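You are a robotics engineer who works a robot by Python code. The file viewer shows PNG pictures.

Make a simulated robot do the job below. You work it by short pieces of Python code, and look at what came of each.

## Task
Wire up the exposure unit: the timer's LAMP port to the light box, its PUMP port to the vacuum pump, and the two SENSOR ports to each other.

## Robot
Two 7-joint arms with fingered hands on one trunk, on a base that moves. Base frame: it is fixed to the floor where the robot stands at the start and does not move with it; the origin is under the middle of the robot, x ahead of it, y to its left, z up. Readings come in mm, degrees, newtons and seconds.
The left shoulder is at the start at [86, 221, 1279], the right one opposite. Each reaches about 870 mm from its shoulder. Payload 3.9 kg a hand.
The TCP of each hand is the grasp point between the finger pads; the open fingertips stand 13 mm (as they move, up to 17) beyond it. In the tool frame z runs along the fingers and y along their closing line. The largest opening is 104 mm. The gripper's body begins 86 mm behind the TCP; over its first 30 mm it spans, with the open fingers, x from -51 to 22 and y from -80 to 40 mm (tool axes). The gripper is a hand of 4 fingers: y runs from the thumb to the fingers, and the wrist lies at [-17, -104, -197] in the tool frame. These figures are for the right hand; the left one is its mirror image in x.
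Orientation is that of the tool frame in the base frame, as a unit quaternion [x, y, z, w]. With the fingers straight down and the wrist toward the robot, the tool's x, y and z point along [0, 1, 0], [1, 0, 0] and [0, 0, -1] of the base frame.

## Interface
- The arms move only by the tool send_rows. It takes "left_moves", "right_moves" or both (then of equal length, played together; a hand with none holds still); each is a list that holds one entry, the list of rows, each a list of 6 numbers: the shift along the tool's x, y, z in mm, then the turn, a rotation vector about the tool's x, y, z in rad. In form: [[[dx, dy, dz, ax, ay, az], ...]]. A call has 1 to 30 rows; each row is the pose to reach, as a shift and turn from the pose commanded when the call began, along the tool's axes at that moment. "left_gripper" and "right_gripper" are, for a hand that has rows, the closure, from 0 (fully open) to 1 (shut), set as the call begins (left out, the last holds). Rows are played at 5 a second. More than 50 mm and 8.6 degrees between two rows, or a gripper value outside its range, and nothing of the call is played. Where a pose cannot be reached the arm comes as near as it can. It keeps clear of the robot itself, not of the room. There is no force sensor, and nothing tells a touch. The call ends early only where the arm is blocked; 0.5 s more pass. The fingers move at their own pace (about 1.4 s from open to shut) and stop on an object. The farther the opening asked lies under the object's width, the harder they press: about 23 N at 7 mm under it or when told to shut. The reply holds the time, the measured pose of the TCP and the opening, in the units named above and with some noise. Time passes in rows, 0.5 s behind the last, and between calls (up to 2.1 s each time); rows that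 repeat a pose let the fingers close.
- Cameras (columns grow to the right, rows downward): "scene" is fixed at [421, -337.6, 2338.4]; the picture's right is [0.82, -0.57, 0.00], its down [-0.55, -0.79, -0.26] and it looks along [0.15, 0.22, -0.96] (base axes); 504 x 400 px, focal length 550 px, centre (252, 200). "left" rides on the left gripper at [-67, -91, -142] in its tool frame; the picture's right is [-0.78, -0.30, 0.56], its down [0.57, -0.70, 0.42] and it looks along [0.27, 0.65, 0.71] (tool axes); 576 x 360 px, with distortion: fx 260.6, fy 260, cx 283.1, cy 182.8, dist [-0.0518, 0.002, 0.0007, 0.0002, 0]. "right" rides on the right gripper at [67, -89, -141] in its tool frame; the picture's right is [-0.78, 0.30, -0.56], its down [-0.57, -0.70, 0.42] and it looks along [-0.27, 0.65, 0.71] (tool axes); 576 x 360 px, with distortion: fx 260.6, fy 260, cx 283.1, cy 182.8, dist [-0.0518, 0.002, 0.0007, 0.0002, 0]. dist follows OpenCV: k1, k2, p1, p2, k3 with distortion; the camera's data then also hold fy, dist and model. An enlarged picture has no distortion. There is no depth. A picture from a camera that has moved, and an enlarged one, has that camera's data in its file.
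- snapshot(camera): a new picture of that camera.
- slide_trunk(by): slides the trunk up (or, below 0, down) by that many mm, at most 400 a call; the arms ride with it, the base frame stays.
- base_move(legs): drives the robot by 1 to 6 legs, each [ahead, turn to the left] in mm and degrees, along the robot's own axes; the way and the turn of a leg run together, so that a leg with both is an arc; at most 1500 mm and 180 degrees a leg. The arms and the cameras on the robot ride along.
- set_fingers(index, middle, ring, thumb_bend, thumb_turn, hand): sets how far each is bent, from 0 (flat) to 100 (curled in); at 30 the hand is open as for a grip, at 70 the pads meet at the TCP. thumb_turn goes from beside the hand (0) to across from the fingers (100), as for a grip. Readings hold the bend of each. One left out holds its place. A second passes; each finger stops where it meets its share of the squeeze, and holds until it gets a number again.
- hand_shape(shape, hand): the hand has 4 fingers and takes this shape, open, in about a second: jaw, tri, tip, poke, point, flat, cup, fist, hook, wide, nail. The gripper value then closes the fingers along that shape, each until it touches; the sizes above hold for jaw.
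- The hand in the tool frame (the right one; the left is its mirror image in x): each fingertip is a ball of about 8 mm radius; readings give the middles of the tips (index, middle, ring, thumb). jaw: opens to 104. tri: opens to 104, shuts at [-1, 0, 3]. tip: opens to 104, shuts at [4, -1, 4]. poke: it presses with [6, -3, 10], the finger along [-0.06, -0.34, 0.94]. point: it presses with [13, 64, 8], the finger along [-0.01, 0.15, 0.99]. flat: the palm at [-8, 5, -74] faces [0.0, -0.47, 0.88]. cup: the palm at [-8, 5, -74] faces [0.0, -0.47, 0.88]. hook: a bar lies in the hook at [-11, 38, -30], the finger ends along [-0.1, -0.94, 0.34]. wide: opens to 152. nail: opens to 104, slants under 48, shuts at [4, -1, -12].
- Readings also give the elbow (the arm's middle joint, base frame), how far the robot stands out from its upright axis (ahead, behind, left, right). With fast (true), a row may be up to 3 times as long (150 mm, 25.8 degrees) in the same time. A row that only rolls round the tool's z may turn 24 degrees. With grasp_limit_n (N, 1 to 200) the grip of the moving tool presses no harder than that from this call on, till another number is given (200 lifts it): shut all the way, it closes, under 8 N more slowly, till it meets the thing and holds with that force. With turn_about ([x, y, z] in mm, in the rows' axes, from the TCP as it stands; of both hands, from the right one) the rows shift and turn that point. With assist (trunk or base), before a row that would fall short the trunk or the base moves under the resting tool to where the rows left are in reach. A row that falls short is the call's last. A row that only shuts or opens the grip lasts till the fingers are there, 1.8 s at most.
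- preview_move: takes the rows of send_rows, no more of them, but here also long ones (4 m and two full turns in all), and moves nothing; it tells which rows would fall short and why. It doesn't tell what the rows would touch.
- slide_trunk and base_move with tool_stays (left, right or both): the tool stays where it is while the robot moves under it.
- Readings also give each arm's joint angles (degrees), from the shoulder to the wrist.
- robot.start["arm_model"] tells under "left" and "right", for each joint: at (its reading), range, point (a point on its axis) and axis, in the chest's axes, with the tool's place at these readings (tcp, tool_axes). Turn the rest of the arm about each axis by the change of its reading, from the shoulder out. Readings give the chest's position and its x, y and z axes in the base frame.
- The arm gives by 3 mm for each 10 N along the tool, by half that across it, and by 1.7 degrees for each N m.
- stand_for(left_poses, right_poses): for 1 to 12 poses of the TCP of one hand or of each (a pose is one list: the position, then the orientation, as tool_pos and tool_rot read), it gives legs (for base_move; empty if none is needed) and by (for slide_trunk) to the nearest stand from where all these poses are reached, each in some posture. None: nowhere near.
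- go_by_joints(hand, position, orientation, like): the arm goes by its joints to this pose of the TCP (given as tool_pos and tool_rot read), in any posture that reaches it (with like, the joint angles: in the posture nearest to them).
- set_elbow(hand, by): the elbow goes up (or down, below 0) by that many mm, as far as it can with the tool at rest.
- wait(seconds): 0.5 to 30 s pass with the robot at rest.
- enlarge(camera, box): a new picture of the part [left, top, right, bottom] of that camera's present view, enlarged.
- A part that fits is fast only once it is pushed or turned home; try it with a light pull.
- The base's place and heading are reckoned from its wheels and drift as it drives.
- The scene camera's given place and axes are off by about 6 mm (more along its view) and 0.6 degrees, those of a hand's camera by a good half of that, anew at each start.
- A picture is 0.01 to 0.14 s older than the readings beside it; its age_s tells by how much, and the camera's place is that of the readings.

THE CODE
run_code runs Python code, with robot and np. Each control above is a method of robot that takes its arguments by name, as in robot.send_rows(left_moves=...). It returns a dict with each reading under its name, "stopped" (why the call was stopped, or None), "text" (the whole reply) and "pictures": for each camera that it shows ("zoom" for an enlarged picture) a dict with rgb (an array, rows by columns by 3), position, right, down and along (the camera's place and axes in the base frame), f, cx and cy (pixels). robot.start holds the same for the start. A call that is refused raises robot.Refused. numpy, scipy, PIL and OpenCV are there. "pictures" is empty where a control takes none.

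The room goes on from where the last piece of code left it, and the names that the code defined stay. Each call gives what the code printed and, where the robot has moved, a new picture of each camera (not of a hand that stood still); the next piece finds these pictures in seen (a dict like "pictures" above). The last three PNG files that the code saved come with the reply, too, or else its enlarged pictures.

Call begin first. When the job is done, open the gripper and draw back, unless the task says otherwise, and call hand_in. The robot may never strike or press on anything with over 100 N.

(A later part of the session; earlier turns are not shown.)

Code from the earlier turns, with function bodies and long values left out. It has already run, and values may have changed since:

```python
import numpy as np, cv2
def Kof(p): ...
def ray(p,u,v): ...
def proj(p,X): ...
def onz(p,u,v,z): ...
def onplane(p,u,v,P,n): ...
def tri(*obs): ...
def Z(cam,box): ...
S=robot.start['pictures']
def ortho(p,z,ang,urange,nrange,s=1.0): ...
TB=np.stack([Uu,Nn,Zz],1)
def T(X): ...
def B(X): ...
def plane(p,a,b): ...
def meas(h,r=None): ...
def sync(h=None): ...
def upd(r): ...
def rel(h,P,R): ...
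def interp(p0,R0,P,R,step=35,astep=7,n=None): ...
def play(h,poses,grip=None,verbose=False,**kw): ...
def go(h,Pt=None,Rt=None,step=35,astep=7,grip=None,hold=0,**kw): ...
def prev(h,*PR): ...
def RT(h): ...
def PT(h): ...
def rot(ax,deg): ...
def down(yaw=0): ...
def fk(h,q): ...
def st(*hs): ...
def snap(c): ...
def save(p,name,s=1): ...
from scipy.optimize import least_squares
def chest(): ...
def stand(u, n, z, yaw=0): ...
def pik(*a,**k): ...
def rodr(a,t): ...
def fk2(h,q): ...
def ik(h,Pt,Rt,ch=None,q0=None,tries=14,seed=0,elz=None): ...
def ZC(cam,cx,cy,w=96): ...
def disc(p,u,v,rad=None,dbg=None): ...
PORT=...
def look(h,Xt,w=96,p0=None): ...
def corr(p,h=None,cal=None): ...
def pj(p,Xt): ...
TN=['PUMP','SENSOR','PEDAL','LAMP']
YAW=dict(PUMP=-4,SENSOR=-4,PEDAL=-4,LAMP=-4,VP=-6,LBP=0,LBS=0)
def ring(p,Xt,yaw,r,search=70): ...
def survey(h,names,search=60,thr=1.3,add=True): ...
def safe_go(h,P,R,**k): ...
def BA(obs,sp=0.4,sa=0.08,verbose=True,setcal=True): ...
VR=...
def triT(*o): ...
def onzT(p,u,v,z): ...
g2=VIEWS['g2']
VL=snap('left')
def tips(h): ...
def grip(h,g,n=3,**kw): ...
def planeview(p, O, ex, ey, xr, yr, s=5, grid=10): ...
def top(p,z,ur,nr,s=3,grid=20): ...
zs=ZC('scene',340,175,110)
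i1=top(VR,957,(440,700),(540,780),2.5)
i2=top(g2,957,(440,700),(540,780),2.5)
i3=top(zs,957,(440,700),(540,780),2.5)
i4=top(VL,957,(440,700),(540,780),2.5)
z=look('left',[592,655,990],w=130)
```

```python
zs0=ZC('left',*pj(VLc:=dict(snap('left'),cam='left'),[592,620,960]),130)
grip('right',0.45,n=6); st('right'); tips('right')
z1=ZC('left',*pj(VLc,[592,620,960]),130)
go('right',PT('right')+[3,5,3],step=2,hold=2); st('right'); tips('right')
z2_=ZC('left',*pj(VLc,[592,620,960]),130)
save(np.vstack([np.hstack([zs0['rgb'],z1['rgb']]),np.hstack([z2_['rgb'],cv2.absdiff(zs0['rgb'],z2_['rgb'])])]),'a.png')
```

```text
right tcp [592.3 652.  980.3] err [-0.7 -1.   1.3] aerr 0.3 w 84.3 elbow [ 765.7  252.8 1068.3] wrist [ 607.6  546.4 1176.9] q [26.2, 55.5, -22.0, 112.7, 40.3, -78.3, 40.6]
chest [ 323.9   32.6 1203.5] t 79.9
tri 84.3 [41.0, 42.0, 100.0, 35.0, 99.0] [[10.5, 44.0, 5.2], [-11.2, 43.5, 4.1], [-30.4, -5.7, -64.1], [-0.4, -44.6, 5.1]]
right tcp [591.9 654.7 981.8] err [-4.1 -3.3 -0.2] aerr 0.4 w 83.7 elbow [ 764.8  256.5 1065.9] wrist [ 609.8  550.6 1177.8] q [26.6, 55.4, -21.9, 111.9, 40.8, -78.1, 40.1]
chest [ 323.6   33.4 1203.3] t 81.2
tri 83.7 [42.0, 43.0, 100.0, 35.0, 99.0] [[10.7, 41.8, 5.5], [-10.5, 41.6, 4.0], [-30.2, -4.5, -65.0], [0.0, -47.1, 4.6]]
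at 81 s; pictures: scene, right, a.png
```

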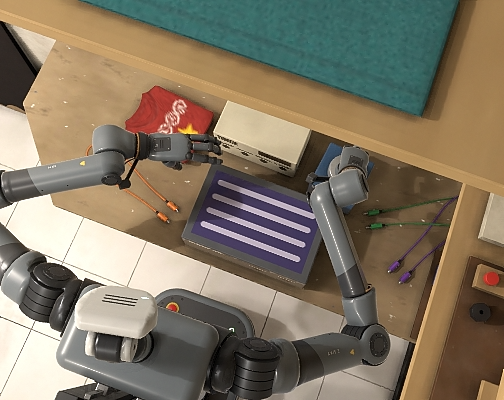

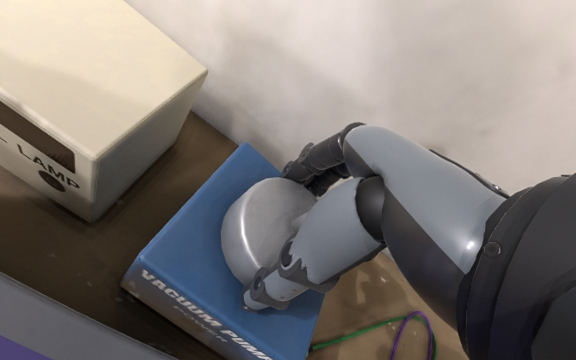

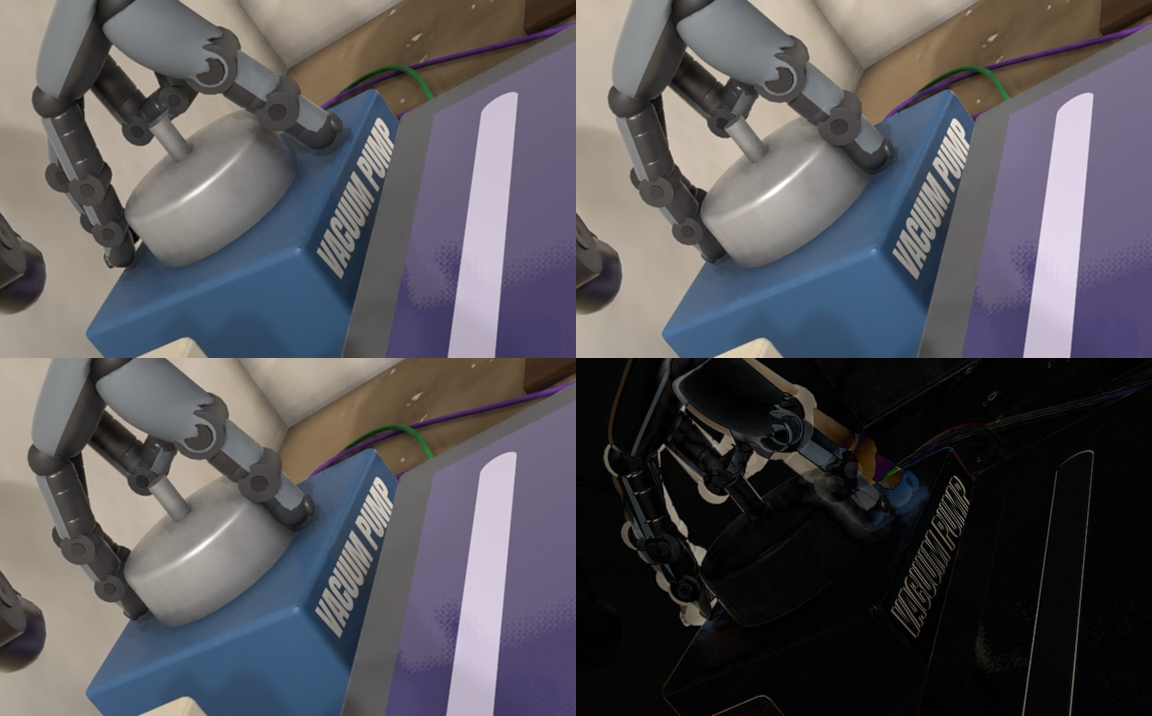

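```python
for k in range(2):
    go('right',PT('right')+[0,5,0],step=2,hold=2); st('right'); tips('right')
    z2_=ZC('left',*pj(VLc,[592,620,960]),130)
save(np.hstack([z2_['rgb'],cv2.absdiff(zs0['rgb'],z2_['rgb'])]),'a.png')
```

```text
right tcp [593.6 659.5 982.5] err [-2.4 -3.5  0.5] aerr 0.2 w 82.7 elbow [ 762.5  258.5 1070.3] wrist [ 610.3  553.5 1180.5] q [27.7, 55.1, -22.3, 110.8, 41.0, -78.3, 39.8]
chest [ 324.2   31.3 1203.7] t 82.7
tri 82.7 [43.0, 44.0, 100.0, 35.0, 99.0] [[10.7, 41.8, 5.5], [-11.2, 41.9, 4.6], [-30.2, -4.5, -65.0], [-0.7, -47.3, 4.5]]
right tcp [594.5 663.  984.9] err [-1.5 -5.   2.9] aerr 0.4 w 80.6 elbow [ 756.3  266.8 1070.8] wrist [ 611.1  560.  1181. ] q [29.0, 54.6, -22.8, 109.3, 41.4, -78.7, 39.5]
chest [ 325.2   31.1 1202.5] t 84.2
tri 80.6 [44.0, 45.0, 100.0, 35.0, 99.0] [[10.0, 41.2, 5.0], [-11.0, 41.1, 3.7], [-30.2, -4.5, -65.0], [-0.4, -47.7, 4.4]]
at 84 s; pictures: scene, right, a.png
```

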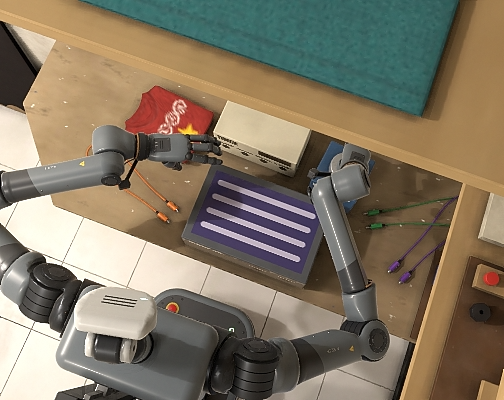

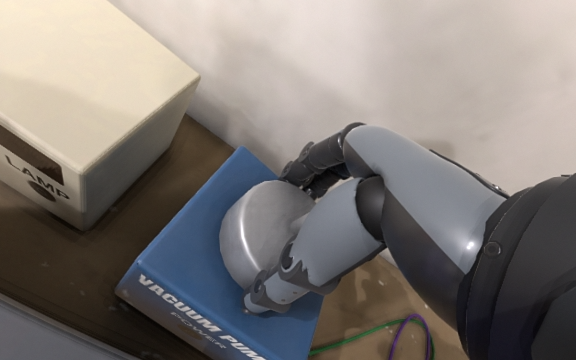

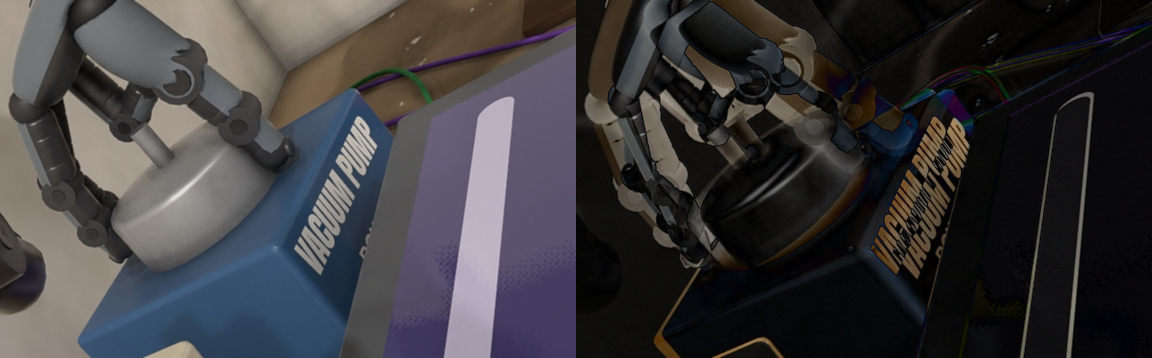

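```python
z=look('right',[570,600,900],w=200); save(z,'a.png',1.5)
zl=look('left',[592,620,960],w=130)
i1=top(zs0,957,(500,680),(560,760),3); i2=top(zl,957,(500,680),(560,760),3)
save(np.hstack([i1,i2]),'b.png')
```

```text
at 84 s; pictures: a.png, b.png
```

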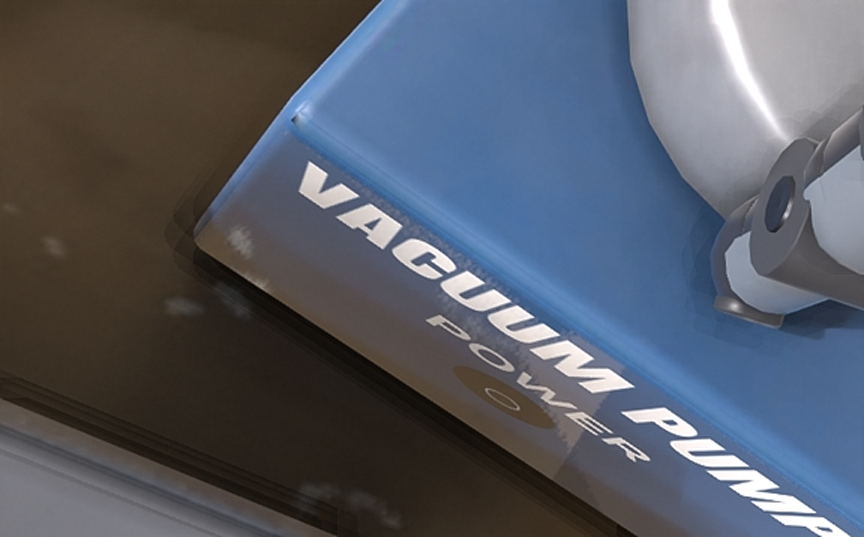

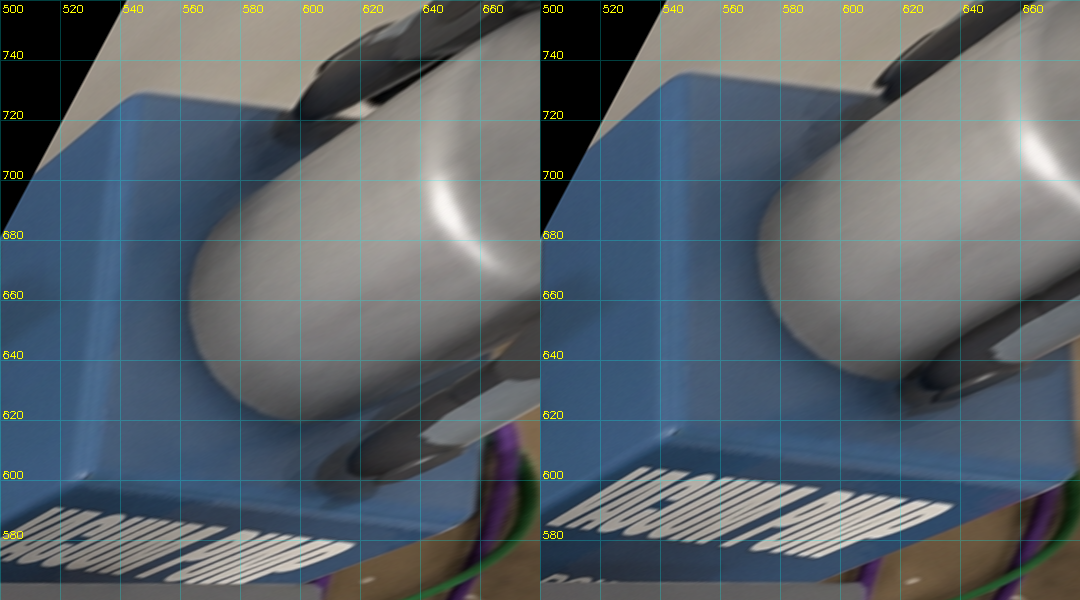

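```python
go('right',[593,654,980],step=3,hold=2); st('right'); tips('right')
grip('right',1.0,n=3); tips('right')
zs1=look('left',[592,620,960],w=130)
for k in range(2):
    go('right',PT('right')+[0,0,7],step=2,hold=2); st('right'); tips('right')
zl=look('left',[592,620,960],w=130)
i1=top(zs1,957,(500,680),(560,760),3); i2=top(zl,957,(500,680),(560,760),3)
save(np.hstack([i1,i2]),'b.png'); save(np.hstack([zs1['rgb'],zl['rgb']]),'a.png')
```

```text
right tcp [593.2 653.6 982.3] err [ 0.2 -0.4  2.3] aerr 0.7 w 81.5 elbow [ 764.5  251.6 1068.9] wrist [ 608.9  548.8 1177.9] q [26.0, 55.5, -21.7, 112.8, 39.8, -78.1, 40.8]
chest [ 324.2   35.8 1203.5] t 86.1
tri 81.5 [42.0, 43.0, 100.0, 36.0, 100.0] [[10.9, 42.9, 5.0], [-11.2, 43.0, 3.7], [-30.2, -4.5, -65.0], [-1.6, -44.9, 6.0]]
tri 82.1 [42.0, 43.0, 100.0, 36.0, 99.0] [[10.9, 42.9, 5.0], [-11.2, 43.0, 3.7], [-30.2, -4.5, -65.0], [-1.6, -44.9, 6.0]]
right tcp [594.3 654.6 984.3] err [ 1.3  0.6 -2.7] aerr 0.4 w 83.2 elbow [ 763.1  252.8 1065.2] wrist [ 609.7  547.7 1179.7] q [26.3, 55.6, -21.5, 112.9, 40.5, -78.5, 40.5]
chest [ 324.9   34.5 1202.9] t 88.9
tri 83.2 [42.0, 43.0, 100.0, 36.0, 99.0] [[10.9, 42.9, 5.0], [-11.1, 42.6, 5.3], [-30.2, -4.5, -65.0], [-1.1, -45.4, 4.0]]
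right tcp [593.5 654.8 991.7] err [ 0.5  0.8 -2.3] aerr 0.2 w 82.9 elbow [ 762.2  253.4 1069.1] wrist [ 610.4  549.5 1186.7] q [27.1, 55.7, -21.1, 112.8, 41.4, -79.5, 40.3]
chest [ 325.    34.9 1203. ] t 90.6
tri 82.9 [42.0, 43.0, 100.0, 36.0, 99.0] [[11.2, 42.7, 4.5], [-10.8, 42.4, 5.4], [-30.2, -4.5, -65.0], [-1.1, -45.4, 4.0]]
at 91 s; pictures: scene, right, left, b.png, a.png
```

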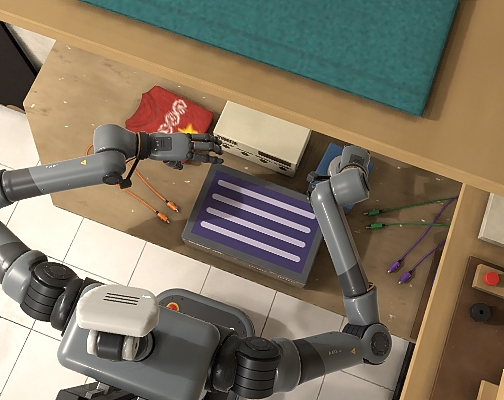

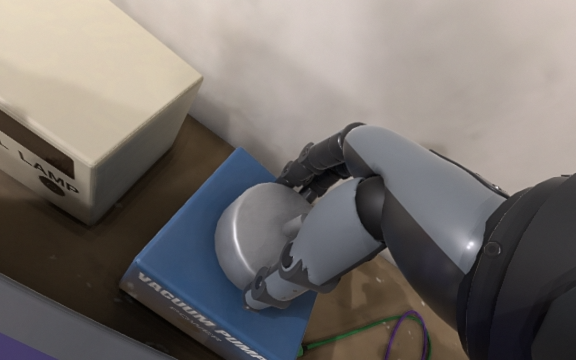

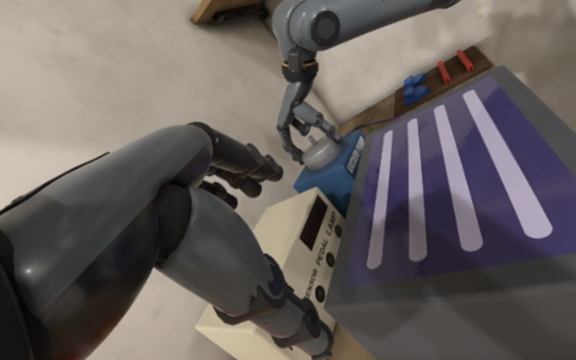

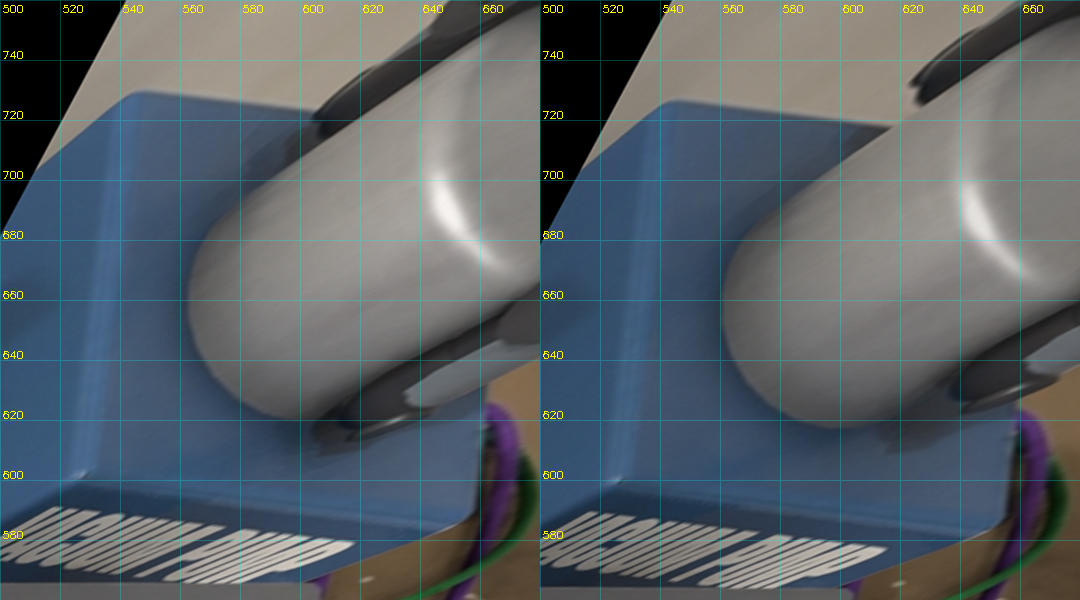

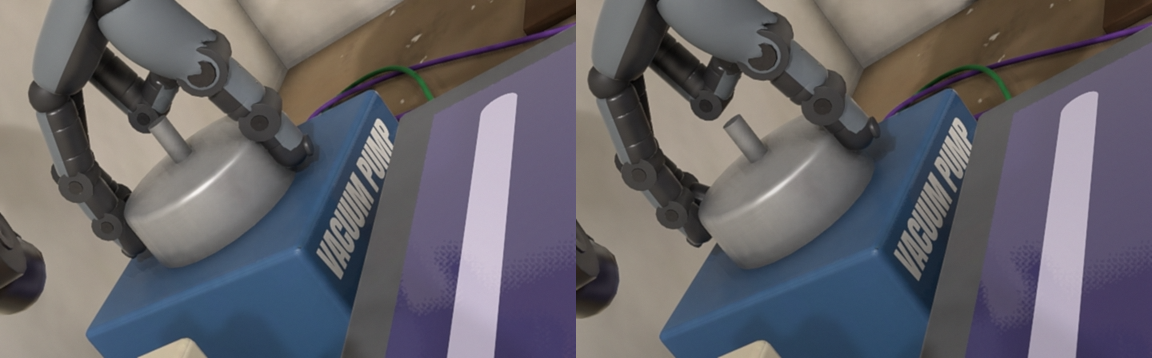

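```python
grip('right',0.0,n=5); tips('right')
go('right',[593,653,1060],step=12)
safe_go('right',[450,560,1040],down(0))
upd(robot.set_fingers(index=30,middle=30,ring=30,thumb_bend=0,thumb_turn=0,hand='right'));upd(robot.wait(seconds=1)); tips('right')
z=look('left',PT('right')+[0,0,50],w=260)
pr,Rr_=meas('right'); Rt=TB.T@Rr_
save(planeview(z,T(pr)+Rt[:,0]*10,Rt[:,1],Rt[:,2],(-100,90),(-120,30),4),'a.png')
```

```text
tri 100.7 [31.0, 30.0, 95.0, 32.0, 98.0] [[11.4, 57.5, 3.0], [-11.2, 58.0, 4.6], [-30.3, -6.4, -53.7], [-0.4, -60.1, 0.8]]
right tcp [ 449.3  559.6 1040.1] err [-0.7 -0.4  0.1] aerr 0.2 w 100.7 elbow [ 728.5  297.  1067.1] wrist [ 465.3  454.1 1236.9] q [36.4, 49.2, -32.9, 133.2, 35.8, -100.9, 62.2]
chest [ 324.5   33.8 1203.1] t 96.1
fingers 135.7 [31.0, 30.0, 66.0, 0.0, 40.0] [[11.4, 57.5, 3.0], [-11.2, 58.0, 4.6], [-31.8, 24.1, -15.1], [79.9, -70.3, -39.5]]
at 98 s; pictures: scene, right, a.png
```

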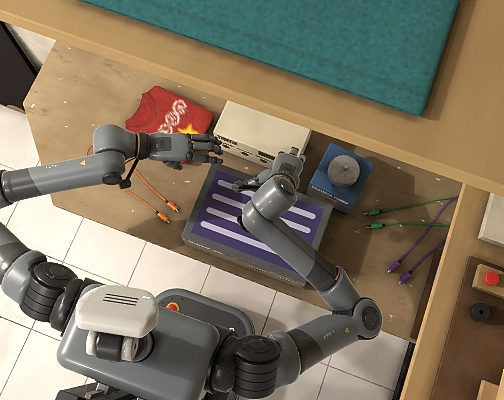

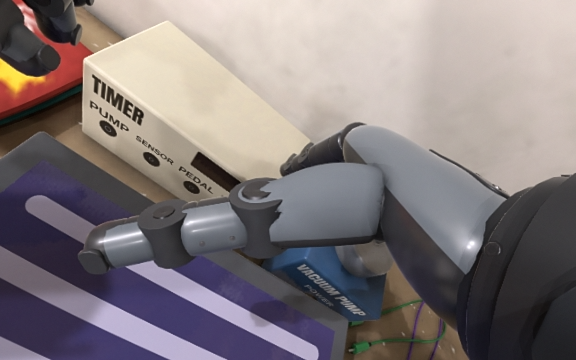

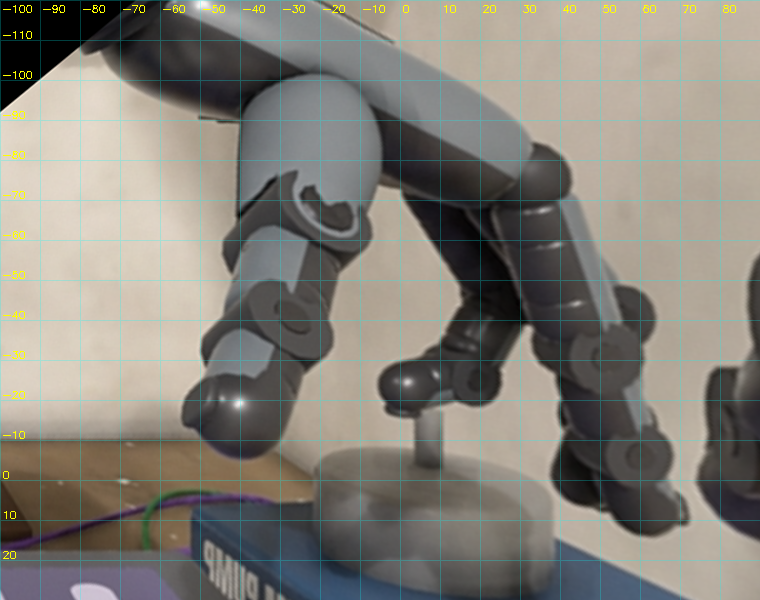

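```python
upd(robot.wait(seconds=2)); tips('right')
upd(robot.set_fingers(index=30,middle=30,ring=30,thumb_bend=25,thumb_turn=0,hand='right'));upd(robot.wait(seconds=1.5)); tips('right')
z=look('left',PT('right')+[0,0,50],w=260); save(z,'a.png',1.5)
```

```text
fingers 152.8 [31.0, 30.0, 41.0, 2.0, 0.0] [[11.4, 57.5, 3.0], [-11.2, 58.0, 4.6], [-33.6, 45.8, -1.2], [107.0, -46.1, -87.8]]
fingers 142.5 [31.0, 30.0, 30.0, 35.0, 0.0] [[11.4, 57.5, 3.0], [-11.2, 58.0, 4.6], [-35.8, 59.9, 0.2], [107.9, -33.7, -81.8]]
at 103 s; pictures: scene, right, a.png
```

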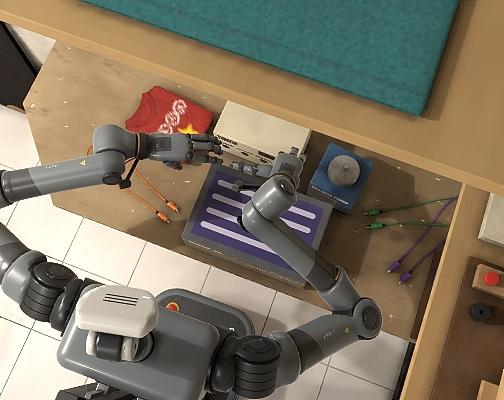

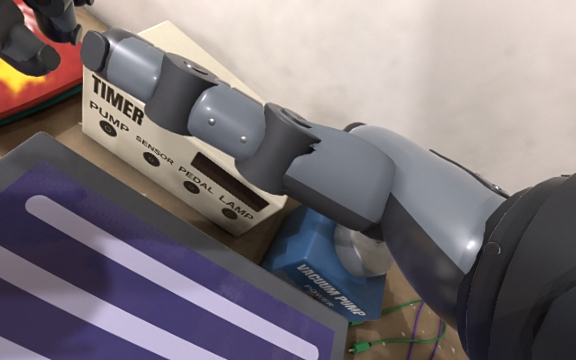

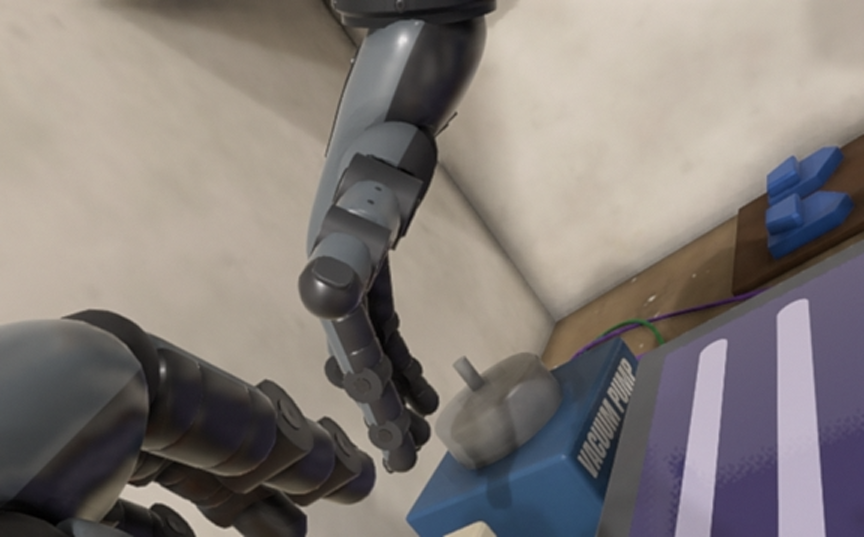

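```python
safe_go('left',[60,590,1040],down(-70)@rot([1,0,0],-15))
Rp=down(-1.6)
safe_go('right',[340,551,1000],Rp)
go('right',[340,551,940],Rp,step=15); st('right')
z=look('left',[350,600,930],w=160); save(z,'a.png',1.5)
```

```text
left tcp [  58.8  590.9 1041.5] err [-1.2  0.9  1.5] aerr 0.3 w 103.9 elbow [-168.5  215.9 1169.4] wrist [ -90.4  553.9 1205.3] q [34.2, 77.2, -22.2, 102.4, 121.3, -64.6, -48.3]
chest [ 324.2   34.1 1204.6] t 104.5
right tcp [ 339.   549.3 1000.8] err [-1.  -1.7  0.8] aerr 0.4 w 142.6 elbow [ 654.8  346.6 1054.8] wrist [ 352.5  445.3 1197.6] q [46.1, 34.6, -51.1, 124.7, 25.5, -104.7, 74.1]
chest [ 325.5   33.8 1201.8] t 105.8
right tcp [339.  550.  941.3] err [-1.  -1.   1.3] aerr 0.3 w 142.6 elbow [ 663.   321.7 1033.1] wrist [ 352.8  445.8 1137.2] q [40.9, 35.3, -56.4, 121.8, 18.9, -97.5, 75.5]
chest [ 325.4   33.9 1201.8] t 106.9
at 107 s; pictures: scene, right, left, a.png
```

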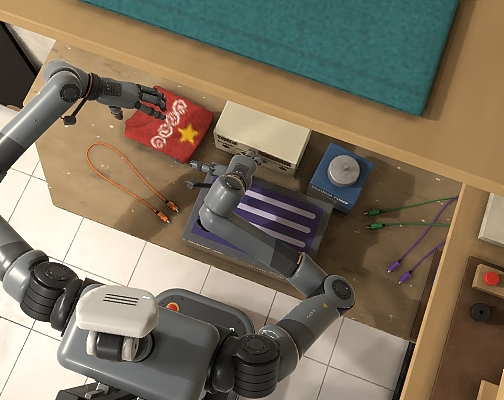

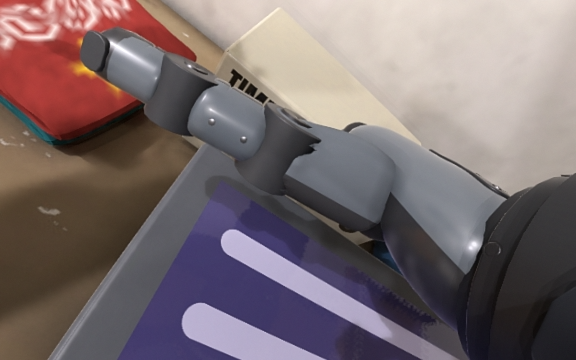

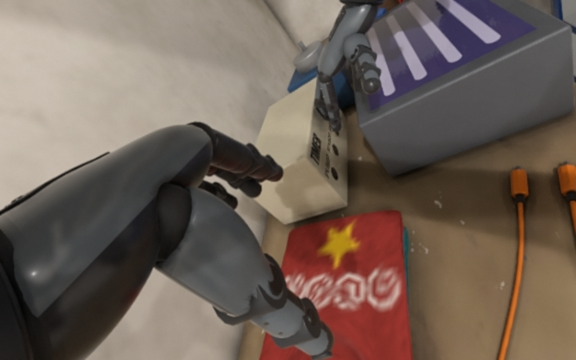

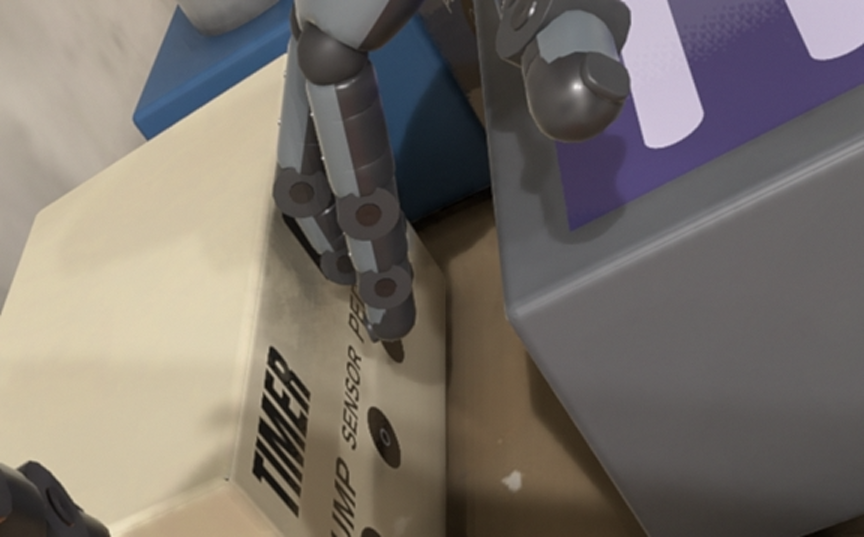

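```python
go('right',[340,552,903],Rp,step=10); st('right')
def port_on_z(h,nm,z=895.7,search=90):
    o=survey(h,[nm],search=search,add=False).get(nm)
    if o is None: return None
    return onzT(o['p'],*o['uv'],z)
print(port_on_z('left','PUMP'))
go('right',[340.5,574,903],Rp,step=3,hold=1); st('right'); tips('right')
print(port_on_z('left','PUMP'))
z=look('left',[330,620,910],w=160); save(z,'a.png',1.5)
```

```text
right tcp [340.5 551.  904.1] err [ 0.5 -1.   1.1] aerr 0.3 w 142.6 elbow [ 666.5  314.8 1025.1] wrist [ 353.3  446.4 1100.1] q [38.7, 35.9, -59.9, 119.1, 15.6, -92.5, 77.0]
chest [ 325.1   33.9 1202.1] t 108.1
left ['PUMP d(-5.6,-4.2) s4.6 r3.50']
[270.  636.1 895.7]
right tcp [340.1 569.8 904.7] err [-0.4 -4.2  1.7] aerr 0.3 w 142.6 elbow [ 661.8  320.2 1030.5] wrist [ 353.4  462.7 1100.6] q [40.1, 35.1, -59.1, 115.6, 16.6, -90.6, 75.8]
chest [ 325.7   31.5 1202.5] t 110.0
fingers 142.6 [31.0, 32.0, 30.0, 35.0, 0.0] [[11.4, 57.5, 3.0], [-11.7, 56.9, 5.7], [-35.8, 59.9, 0.2], [107.9, -33.7, -81.8]]
left ['PUMP d(-30.6,4.2) s5.2 r3.64']
[270.7 643.8 895.7]
at 110 s; pictures: scene, right, a.png
```

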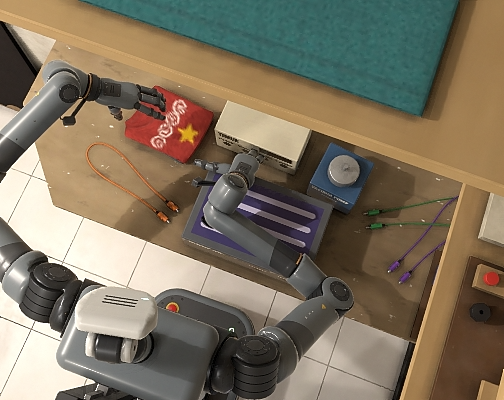

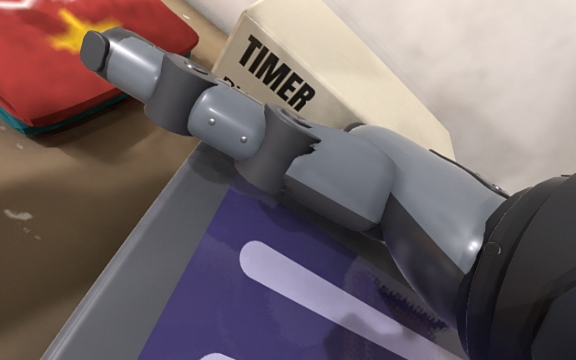

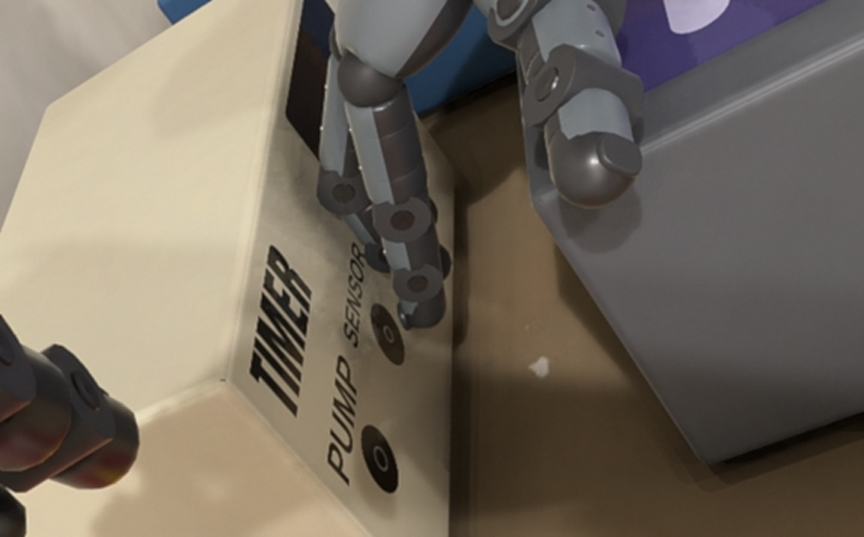

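```python
PORT['PUMP']=np.array([268.5,664,895.7]); 
go('right',[341,596,903],Rp,step=3,hold=1); st('right'); tips('right')
print(port_on_z('left','PUMP'))
go('right',[341,575,905],Rp,step=8)
go('right',[341,565,1010],Rp,step=20); st('right')
for n in TN: PORT[n]=PORT[n].copy()
for n in ['SENSOR','PEDAL','LAMP']: PORT[n][1]+=30
for n in TN: print(n,port_on_z('left',n))
```

```text
right tcp [340.1 590.3 903.6] err [-0.9 -5.7  0.6] aerr 0.4 w 142.6 elbow [ 654.3  325.3 1032.6] wrist [ 353.8  484.4 1100.2] q [41.7, 34.2, -58.2, 111.5, 17.9, -88.5, 74.1]
chest [ 325.7   31.6 1202.5] t 112.0
fingers 142.6 [31.0, 32.0, 30.0, 35.0, 0.0] [[11.4, 57.5, 3.0], [-11.7, 56.9, 5.7], [-35.8, 59.9, 0.2], [107.9, -33.7, -81.8]]
left ['PUMP d(-5.4,-3.6) s5.6 r3.50']
[270.8 665.9 895.7]
right tcp [ 341.4  565.7 1011.2] err [0.4 0.7 1.2] aerr 0.2 w 142.6 elbow [ 651.9  350.  1062.5] wrist [ 354.1  460.5 1208. ] q [48.0, 35.0, -49.8, 122.6, 27.5, -104.0, 73.2]
chest [ 324.3   34.4 1202.3] t 114.8
left ['PUMP d(-9.4,4.4) s6.7 r3.64']
PUMP [268.3 667.  895.7]
left ['SENSOR d(-6.2,2.0) s5.1 r2.60']
SENSOR [325.  665.  895.7]
left ['PEDAL d(-4.8,1.6) s5.7 r2.50']
PEDAL [381.1 663.1 895.7]
left ['LAMP d(-3.6,1.0) s4.8 r3.50']
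LAMP [438.  661.1 895.7]
at 115 s; pictures: scene, right, 296_zoom.png, 298_zoom.png, 300_zoom.png
```

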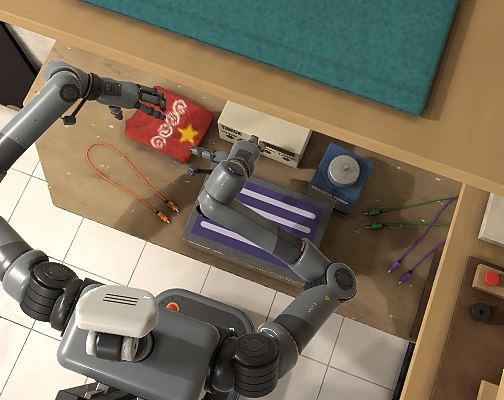

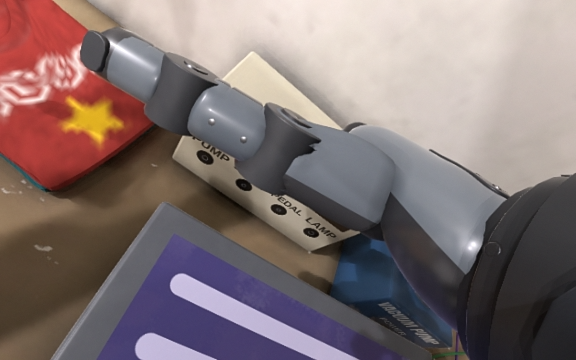

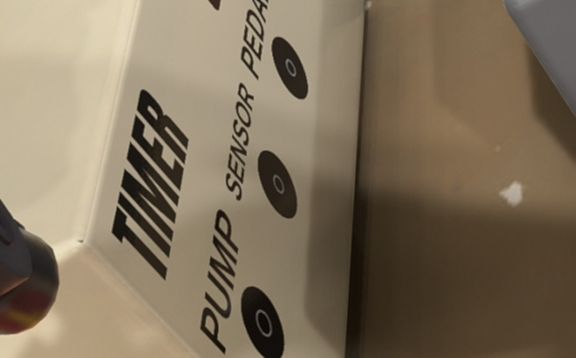

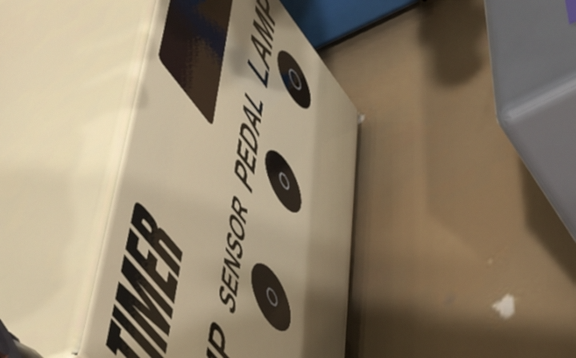

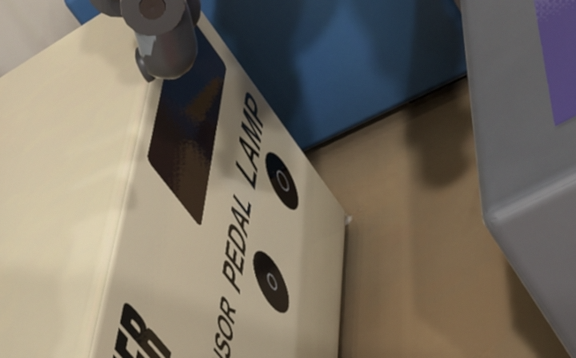

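```python
for n,v in dict(PUMP=[268.3,667,895.7],SENSOR=[325,665,895.7],PEDAL=[381.1,663.1,895.7],LAMP=[438,661.1,895.7]).items(): PORT[n]=np.array(v); YAW[n]=-2
safe_go('right',[560,520,1030],down(15))
upd(robot.hand_shape(shape='tri',hand='right')); upd(robot.wait(seconds=2)); grip('right',0.7,n=8); tips('right')
GV=[]
for P,R in [([800,590,930],down(-20)),([770,560,930],down(60)),([760,590,920],down(25))]:
    safe_go('right',[P[0],P[1],max(P[2],PT('right')[2])],R); safe_go('right',P,R,hold=1)
    GV.append(look('right',[725,595,853],w=130))
save(np.vstack([np.hstack([GV[0]['rgb'],GV[1]['rgb']]),np.hstack([GV[2]['rgb'],GV[2]['rgb']*0])]),'a.png')
```

```text
right tcp [ 561.   520.9 1030. ] err [1.  0.9 0. ] aerr 0.3 w 142.6 elbow [ 807.8  170.2 1085.5] wrist [ 603.8  424.  1225.5] q [6.7, 65.1, -2.8, 140.9, 54.5, -81.4, 36.0]
chest [ 324.6   34.4 1203.5] t 116.7
tri 33.2 [58.0, 58.0, 95.0, 57.0, 100.0] [[9.3, 24.2, 3.5], [-10.5, 24.0, 4.4], [-29.4, -6.3, -53.6], [0.1, -23.9, 2.0]]
right tcp [ 799.6  590.8 1032.3] err [-0.4  0.8  2.3] aerr 0.4 w 33.3 elbow [ 811.4  160.1 1098. ] wrist [ 780.7  487.3 1228.9] q [4.5, 67.2, 8.7, 111.8, 49.7, -81.0, 38.1]
chest [ 324.8   34.8 1203.5] t 124.7
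right tcp [801.  590.7 930.5] err [1.  0.7 0.5] aerr 0.4 w 33.3 elbow [ 797.7  139.5 1064.8] wrist [ 782.8  487.4 1127.3] q [-1.0, 61.5, 1.3, 108.5, 40.4, -69.4, 39.0]
chest [ 325.8   34.6 1202.6] t 125.8
right tcp [769.  560.4 930.2] err [-1.   0.4  0.2] aerr 0.3 w 33.3 elbow [ 806.7  176.9 1092. ] wrist [ 869.1  522.1 1127.3] q [8.2, 65.9, 5.0, 91.5, 96.7, -81.6, -55.7]
chest [ 325.7   34.8 1202.6] t 128.6
right tcp [769.2 560.5 930.4] err [-0.8  0.5  0.4] aerr 0.3 w 33.3 elbow [ 806.7  176.9 1092. ] wrist [ 868.9  522.2 1126.8] q [8.2, 65.9, 4.9, 91.5, 96.6, -81.6, -55.5]
chest [ 325.8   34.7 1202.6] t 129.1
right tcp [760.9 591.  930.9] err [0.9 1.  0.9] aerr 0.3 w 33.3 elbow [ 809.2  151.9 1094.3] wrist [ 819.4  504.  1127.8] q [1.7, 66.7, 2.6, 103.3, 75.7, -63.0, -13.0]
chest [ 325.2   35.  1204.7] t 130.5
right tcp [759.9 592.1 920.7] err [-0.1  2.1  0.7] aerr 0.3 w 33.3 elbow [ 810.8  151.7 1090. ] wrist [ 820.1  504.5 1117.7] q [1.6, 66.0, 1.8, 102.7, 75.1, -62.1, -13.7]
chest [ 325.5   35.2 1204.7] t 131.1
at 131 s; pictures: scene, right, a.png
```

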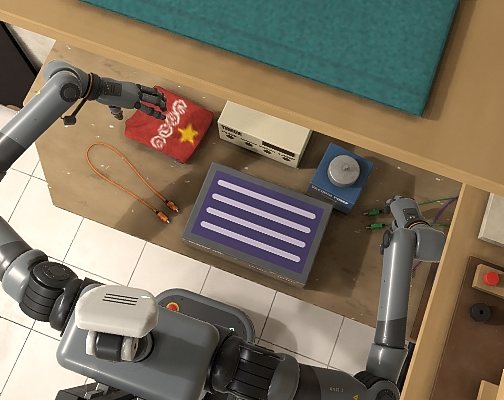

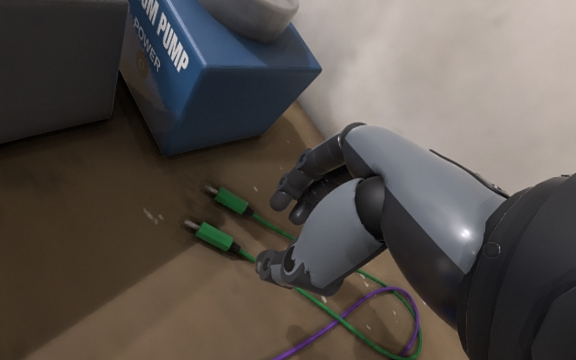

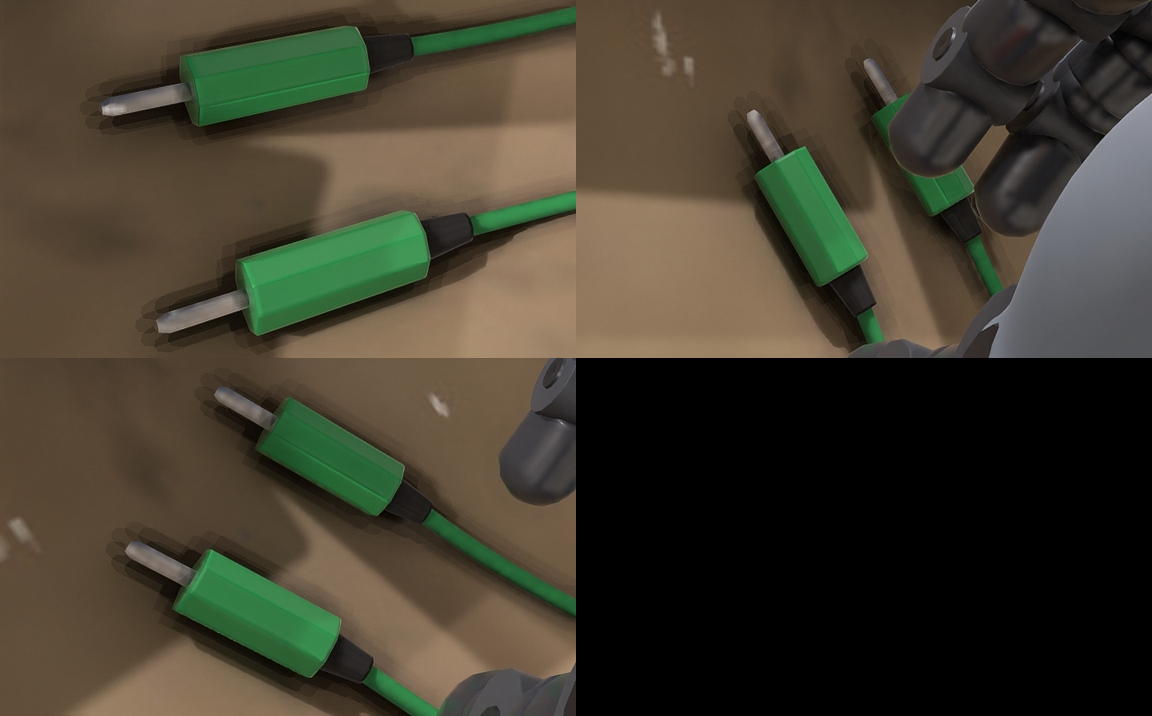

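```python
from scipy.spatial import ConvexHull
HUE=dict(green=(50,80),orange=(5,17),purple=(125,150))
def cmask(p,col):
    hsv=cv2.cvtColor(cv2.GaussianBlur(p['rgb'],(0,0),0.7),cv2.COLOR_RGB2HSV); lo,hi=HUE[col]
    smin=dict(green=80,orange=165,purple=110)[col]
    m=((hsv[...,0]>=lo)&(hsv[...,0]<=hi)&(hsv[...,1]>smin)&(hsv[...,2]>(60 if col=='orange' else 35))).astype(np.uint8)
    m=cv2.morphologyEx(m,cv2.MORPH_CLOSE,np.ones((3,3))); return cv2.morphologyEx(m,cv2.MORPH_OPEN,np.ones((3,3)))
def frame(yaw,pitch,roll):
    # columns: axis (toward the tip), side, up ; yaw = heading of the tip from +n (ccw), pitch = tip up
    a=rot('z',yaw)@rot('u',pitch); F=np.stack([a[:,1],-a[:,0],a[:,2]],1); return F@rot([1,0,0],roll)
def body_pts(S_,F,L,W):
    th=np.radians(22.5+45*np.arange(8)); r=W/2/np.cos(np.radians(22.5))
    ring_=r*(np.cos(th)[:,None]*F[:,1]+np.sin(th)[:,None]*F[:,2])
    return np.vstack([S_+ring_,S_+ring_-L*F[:,0]])
def hull_sd(uv,pts):
    eq=ConvexHull(uv).equations; return (pts@eq[:,:2].T+eq[:,2]).max(1)
DIM=dict(green=dict(L=30.,W=12.,P=14.,D=3.5),orange=dict(L=30.,W=15.,P=11.,D=5.5),purple=dict(L=30.,W=15.,P=11.,D=5.5))
def edge_pts(p,col,uv0,margin):
    m=cmask(p,col); n,lab,stt,_=cv2.connectedComponentsWithStats(m)
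    hm=np.zeros_like(m); cv2.fillConvexPoly(hm,cv2.convexHull(uv0.astype(np.int32)),1)
    keep=np.zeros_like(m)
    for i in range(1,n):
        c=lab==i
        if stt[i,4]>60 and (c&(hm>0)).sum()>0.35*stt[i,4]: keep|=c.astype(np.uint8)
    cs,_=cv2.findContours(keep,cv2.RETR_EXTERNAL,cv2.CHAIN_APPROX_NONE)
    if not cs: return np.zeros((0,2))
    pts=np.vstack([c[:,0,:] for c in cs]).astype(float); H,W=m.shape
    return pts[(pts[:,0]>1)&(pts[:,1]>1)&(pts[:,0]<W-2)&(pts[:,1]<H-2)][::2]
def fitplug(views,col,x0,tips_=None,free=(0,1,2,3),prior=None,dims=False,verbose=True):
    d=DIM[col]; x=np.array(list(x0[:6])+[d['L'],d['W'],d['P']],float); free=list(free)+([6,7,8] if dims else [])
    pcs=[corr(p) for p in views]
    for rep in range(2):
        E=[edge_pts(p,col,proj(pc,body_pts(x[:3],frame(*x[3:6]),x[6],x[7])@TB.T),0) for p,pc in zip(views,pcs)]
        def f(y,scale):
            xx=x.copy(); xx[free]=y; F=frame(*xx[3:6]); out=[]
            for i,(pc,e) in enumerate(zip(pcs,E)):
                if len(e):
                    s=hull_sd(proj(pc,body_pts(xx[:3],F,xx[6],xx[7])@TB.T),e)+0.5
                    out.append(0.3*np.where(s>0,s/np.sqrt(1+(s/(3*scale))**2)**.5,s/np.sqrt(1+(s/scale)**2)))
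                if tips_ and tips_[i] is not None: out.append(1.5*(proj(pc,B(xx[:3]+xx[8]*F[:,0]))-np.array(tips_[i])))
            if prior: out.append(np.array([(xx[k]-v)/s_ for k,(v,s_) in prior.items()]))
            return np.concatenate(out)
        for scale in ((12,4,1.5) if rep==0 else (3,1.2)):
            x[free]=least_squares(f,x[free],args=(scale,),diff_step=None,x_scale=1.0).x
    if verbose: print(col,'S',x[:3],'ypr',x[3:6],'dims',x[6:],'tip',x[:3]+x[8]*frame(*x[3:6])[:,0],[len(e) for e in E])
    return x
def overlay(p,col,x,im=None):
    im=p['rgb'].copy() if im is None else im; F=frame(*x[3:6]); d=DIM[col]
    L,W,P=(x[6:9] if len(x)>6 else (d['L'],d['W'],d['P']))
    pc=corr(p); uv=proj(pc,body_pts(x[:3],F,L,W)@TB.T)
    I=lambda a:(a*8).astype(np.int32)
    cv2.polylines(im,[I(uv[ConvexHull(uv).vertices])],True,(255,255,0),1,cv2.LINE_AA,3)
    cv2.polylines(im,[I(uv[:8])],True,(255,255,255),1,cv2.LINE_AA,3)
    a=proj(pc,np.array([x[:3],x[:3]+P*F[:,0]])@TB.T); cv2.line(im,tuple(I(a[0])),tuple(I(a[1])),(255,0,0),1,cv2.LINE_AA,3); cv2.circle(im,tuple(I(a[1])),16,(255,0,0),1,cv2.LINE_AA,3)
    return im
def grid(ims,name='a.png',s=1):
    ims=[i['rgb'] if isinstance(i,dict) else i for i in ims]
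    if len(ims)%2 and len(ims)>1: ims.append(ims[0]*0)
    save(np.vstack([np.hstack(ims[i:i+2]) for i in range(0,len(ims),2)]),name,s)
t1=[(103,109),(866-576,61),(217,391-358)]; t2=[(158,326),(752-576,113),(127,547-358)]
X1,e=triT(*[(p,*t) for p,t in zip(GV,t1)]);X2,e2=triT(*[(p,*t) for p,t in zip(GV,t2)]);print(X1,e,X2,e2)
a=frame(120,0,0)[:,0]
x1=fitplug(GV,'green',list(X1-14*a)+[120,0,0],t1,free=range(6),dims=True)
x2=fitplug(GV,'green',list(X2-14*a)+[120,0,0],t2,free=range(6),dims=True)
grid([overlay(p,'green',x2,overlay(p,'green',x1)) for p in GV])
```

```text
[691.7 600.  852.5] [0.5 0.5 0.8] [710.8 565.7 852.7] [0.4 0.3 0.7]
green S [703.5 606.1 853.6] ypr [118.4  -1.7 -19.6] dims [29.9 13.1 13.2] tip [691.9 599.8 853.2] [239, 135, 171]
green S [722.4 571.9 853.5] ypr [118.8  -0.7  -6.5] dims [30.3 13.5 13.1] tip [711.  565.6 853.3] [242, 161, 196]
at 131 s; pictures: a.png
```

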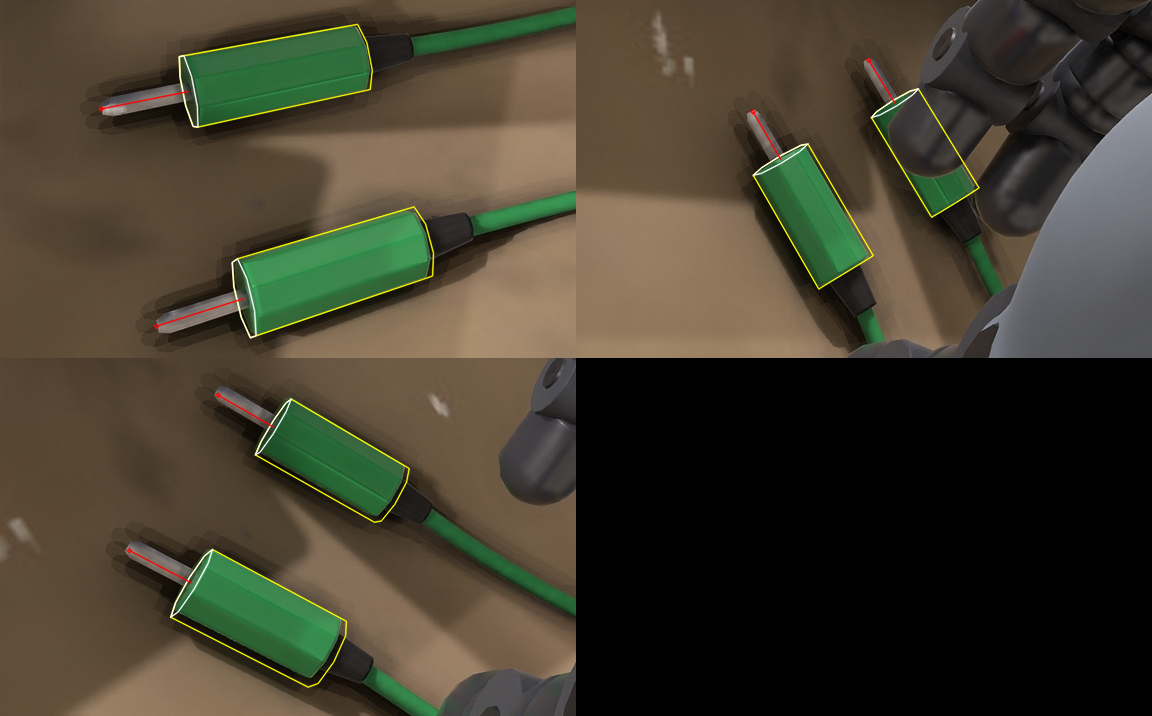

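```python
DIM['green'].update(L=29.5,W=12.3,P=13.8); ZT=846.5
def grasp_pose(h,x,back=17,zt=None):
    a=frame(x[3],0,0)[:,0]; sgn=1 if h=='right' else -1
    ex=sgn*a; ez=np.array([0,0,-1.]); R=np.stack([ex,np.cross(ez,ex),ez],1)
    P=x[:3]-back*a; P[2]=(zt or ZT)+12.3
    return P,R
P,R=grasp_pose('right',x1); print(P)
grip('right',0.76,n=3)
go('right',P+[0,0,40],R); go('right',P+[0,0,15],R,step=8,hold=1); st('right'); tips('right')
v=look('right',x1[:3],w=130); xx=fitplug([v],'green',np.r_[x1[:2],852.7,x1[3],0,0],free=(0,1,3)); save(overlay(v,'green',xx),'a.png',1.5)
```

```text
[718.5 614.2 858.8]
right tcp [719.3 614.6 874.2] err [0.9 0.4 0.4] aerr 0.4 w 25.1 elbow [ 791.1  179.3 1064.5] wrist [ 783.2  531.7 1070. ] q [8.2, 60.5, -8.4, 98.9, 69.9, -58.9, -14.8]
chest [ 325.5   34.9 1204.7] t 134.6
tri 25.1 [61.0, 60.0, 95.0, 61.0, 100.0] [[9.4, 19.3, 3.8], [-10.5, 19.9, 4.7], [-29.4, -6.3, -53.6], [-0.6, -20.6, 3.0]]
green S [701.2 606.8 852.7] ypr [119.   0.   0.] dims [29.5 12.3 13.8] tip [689.1 600.1 852.7] [231]
at 135 s; pictures: scene, right, a.png
```

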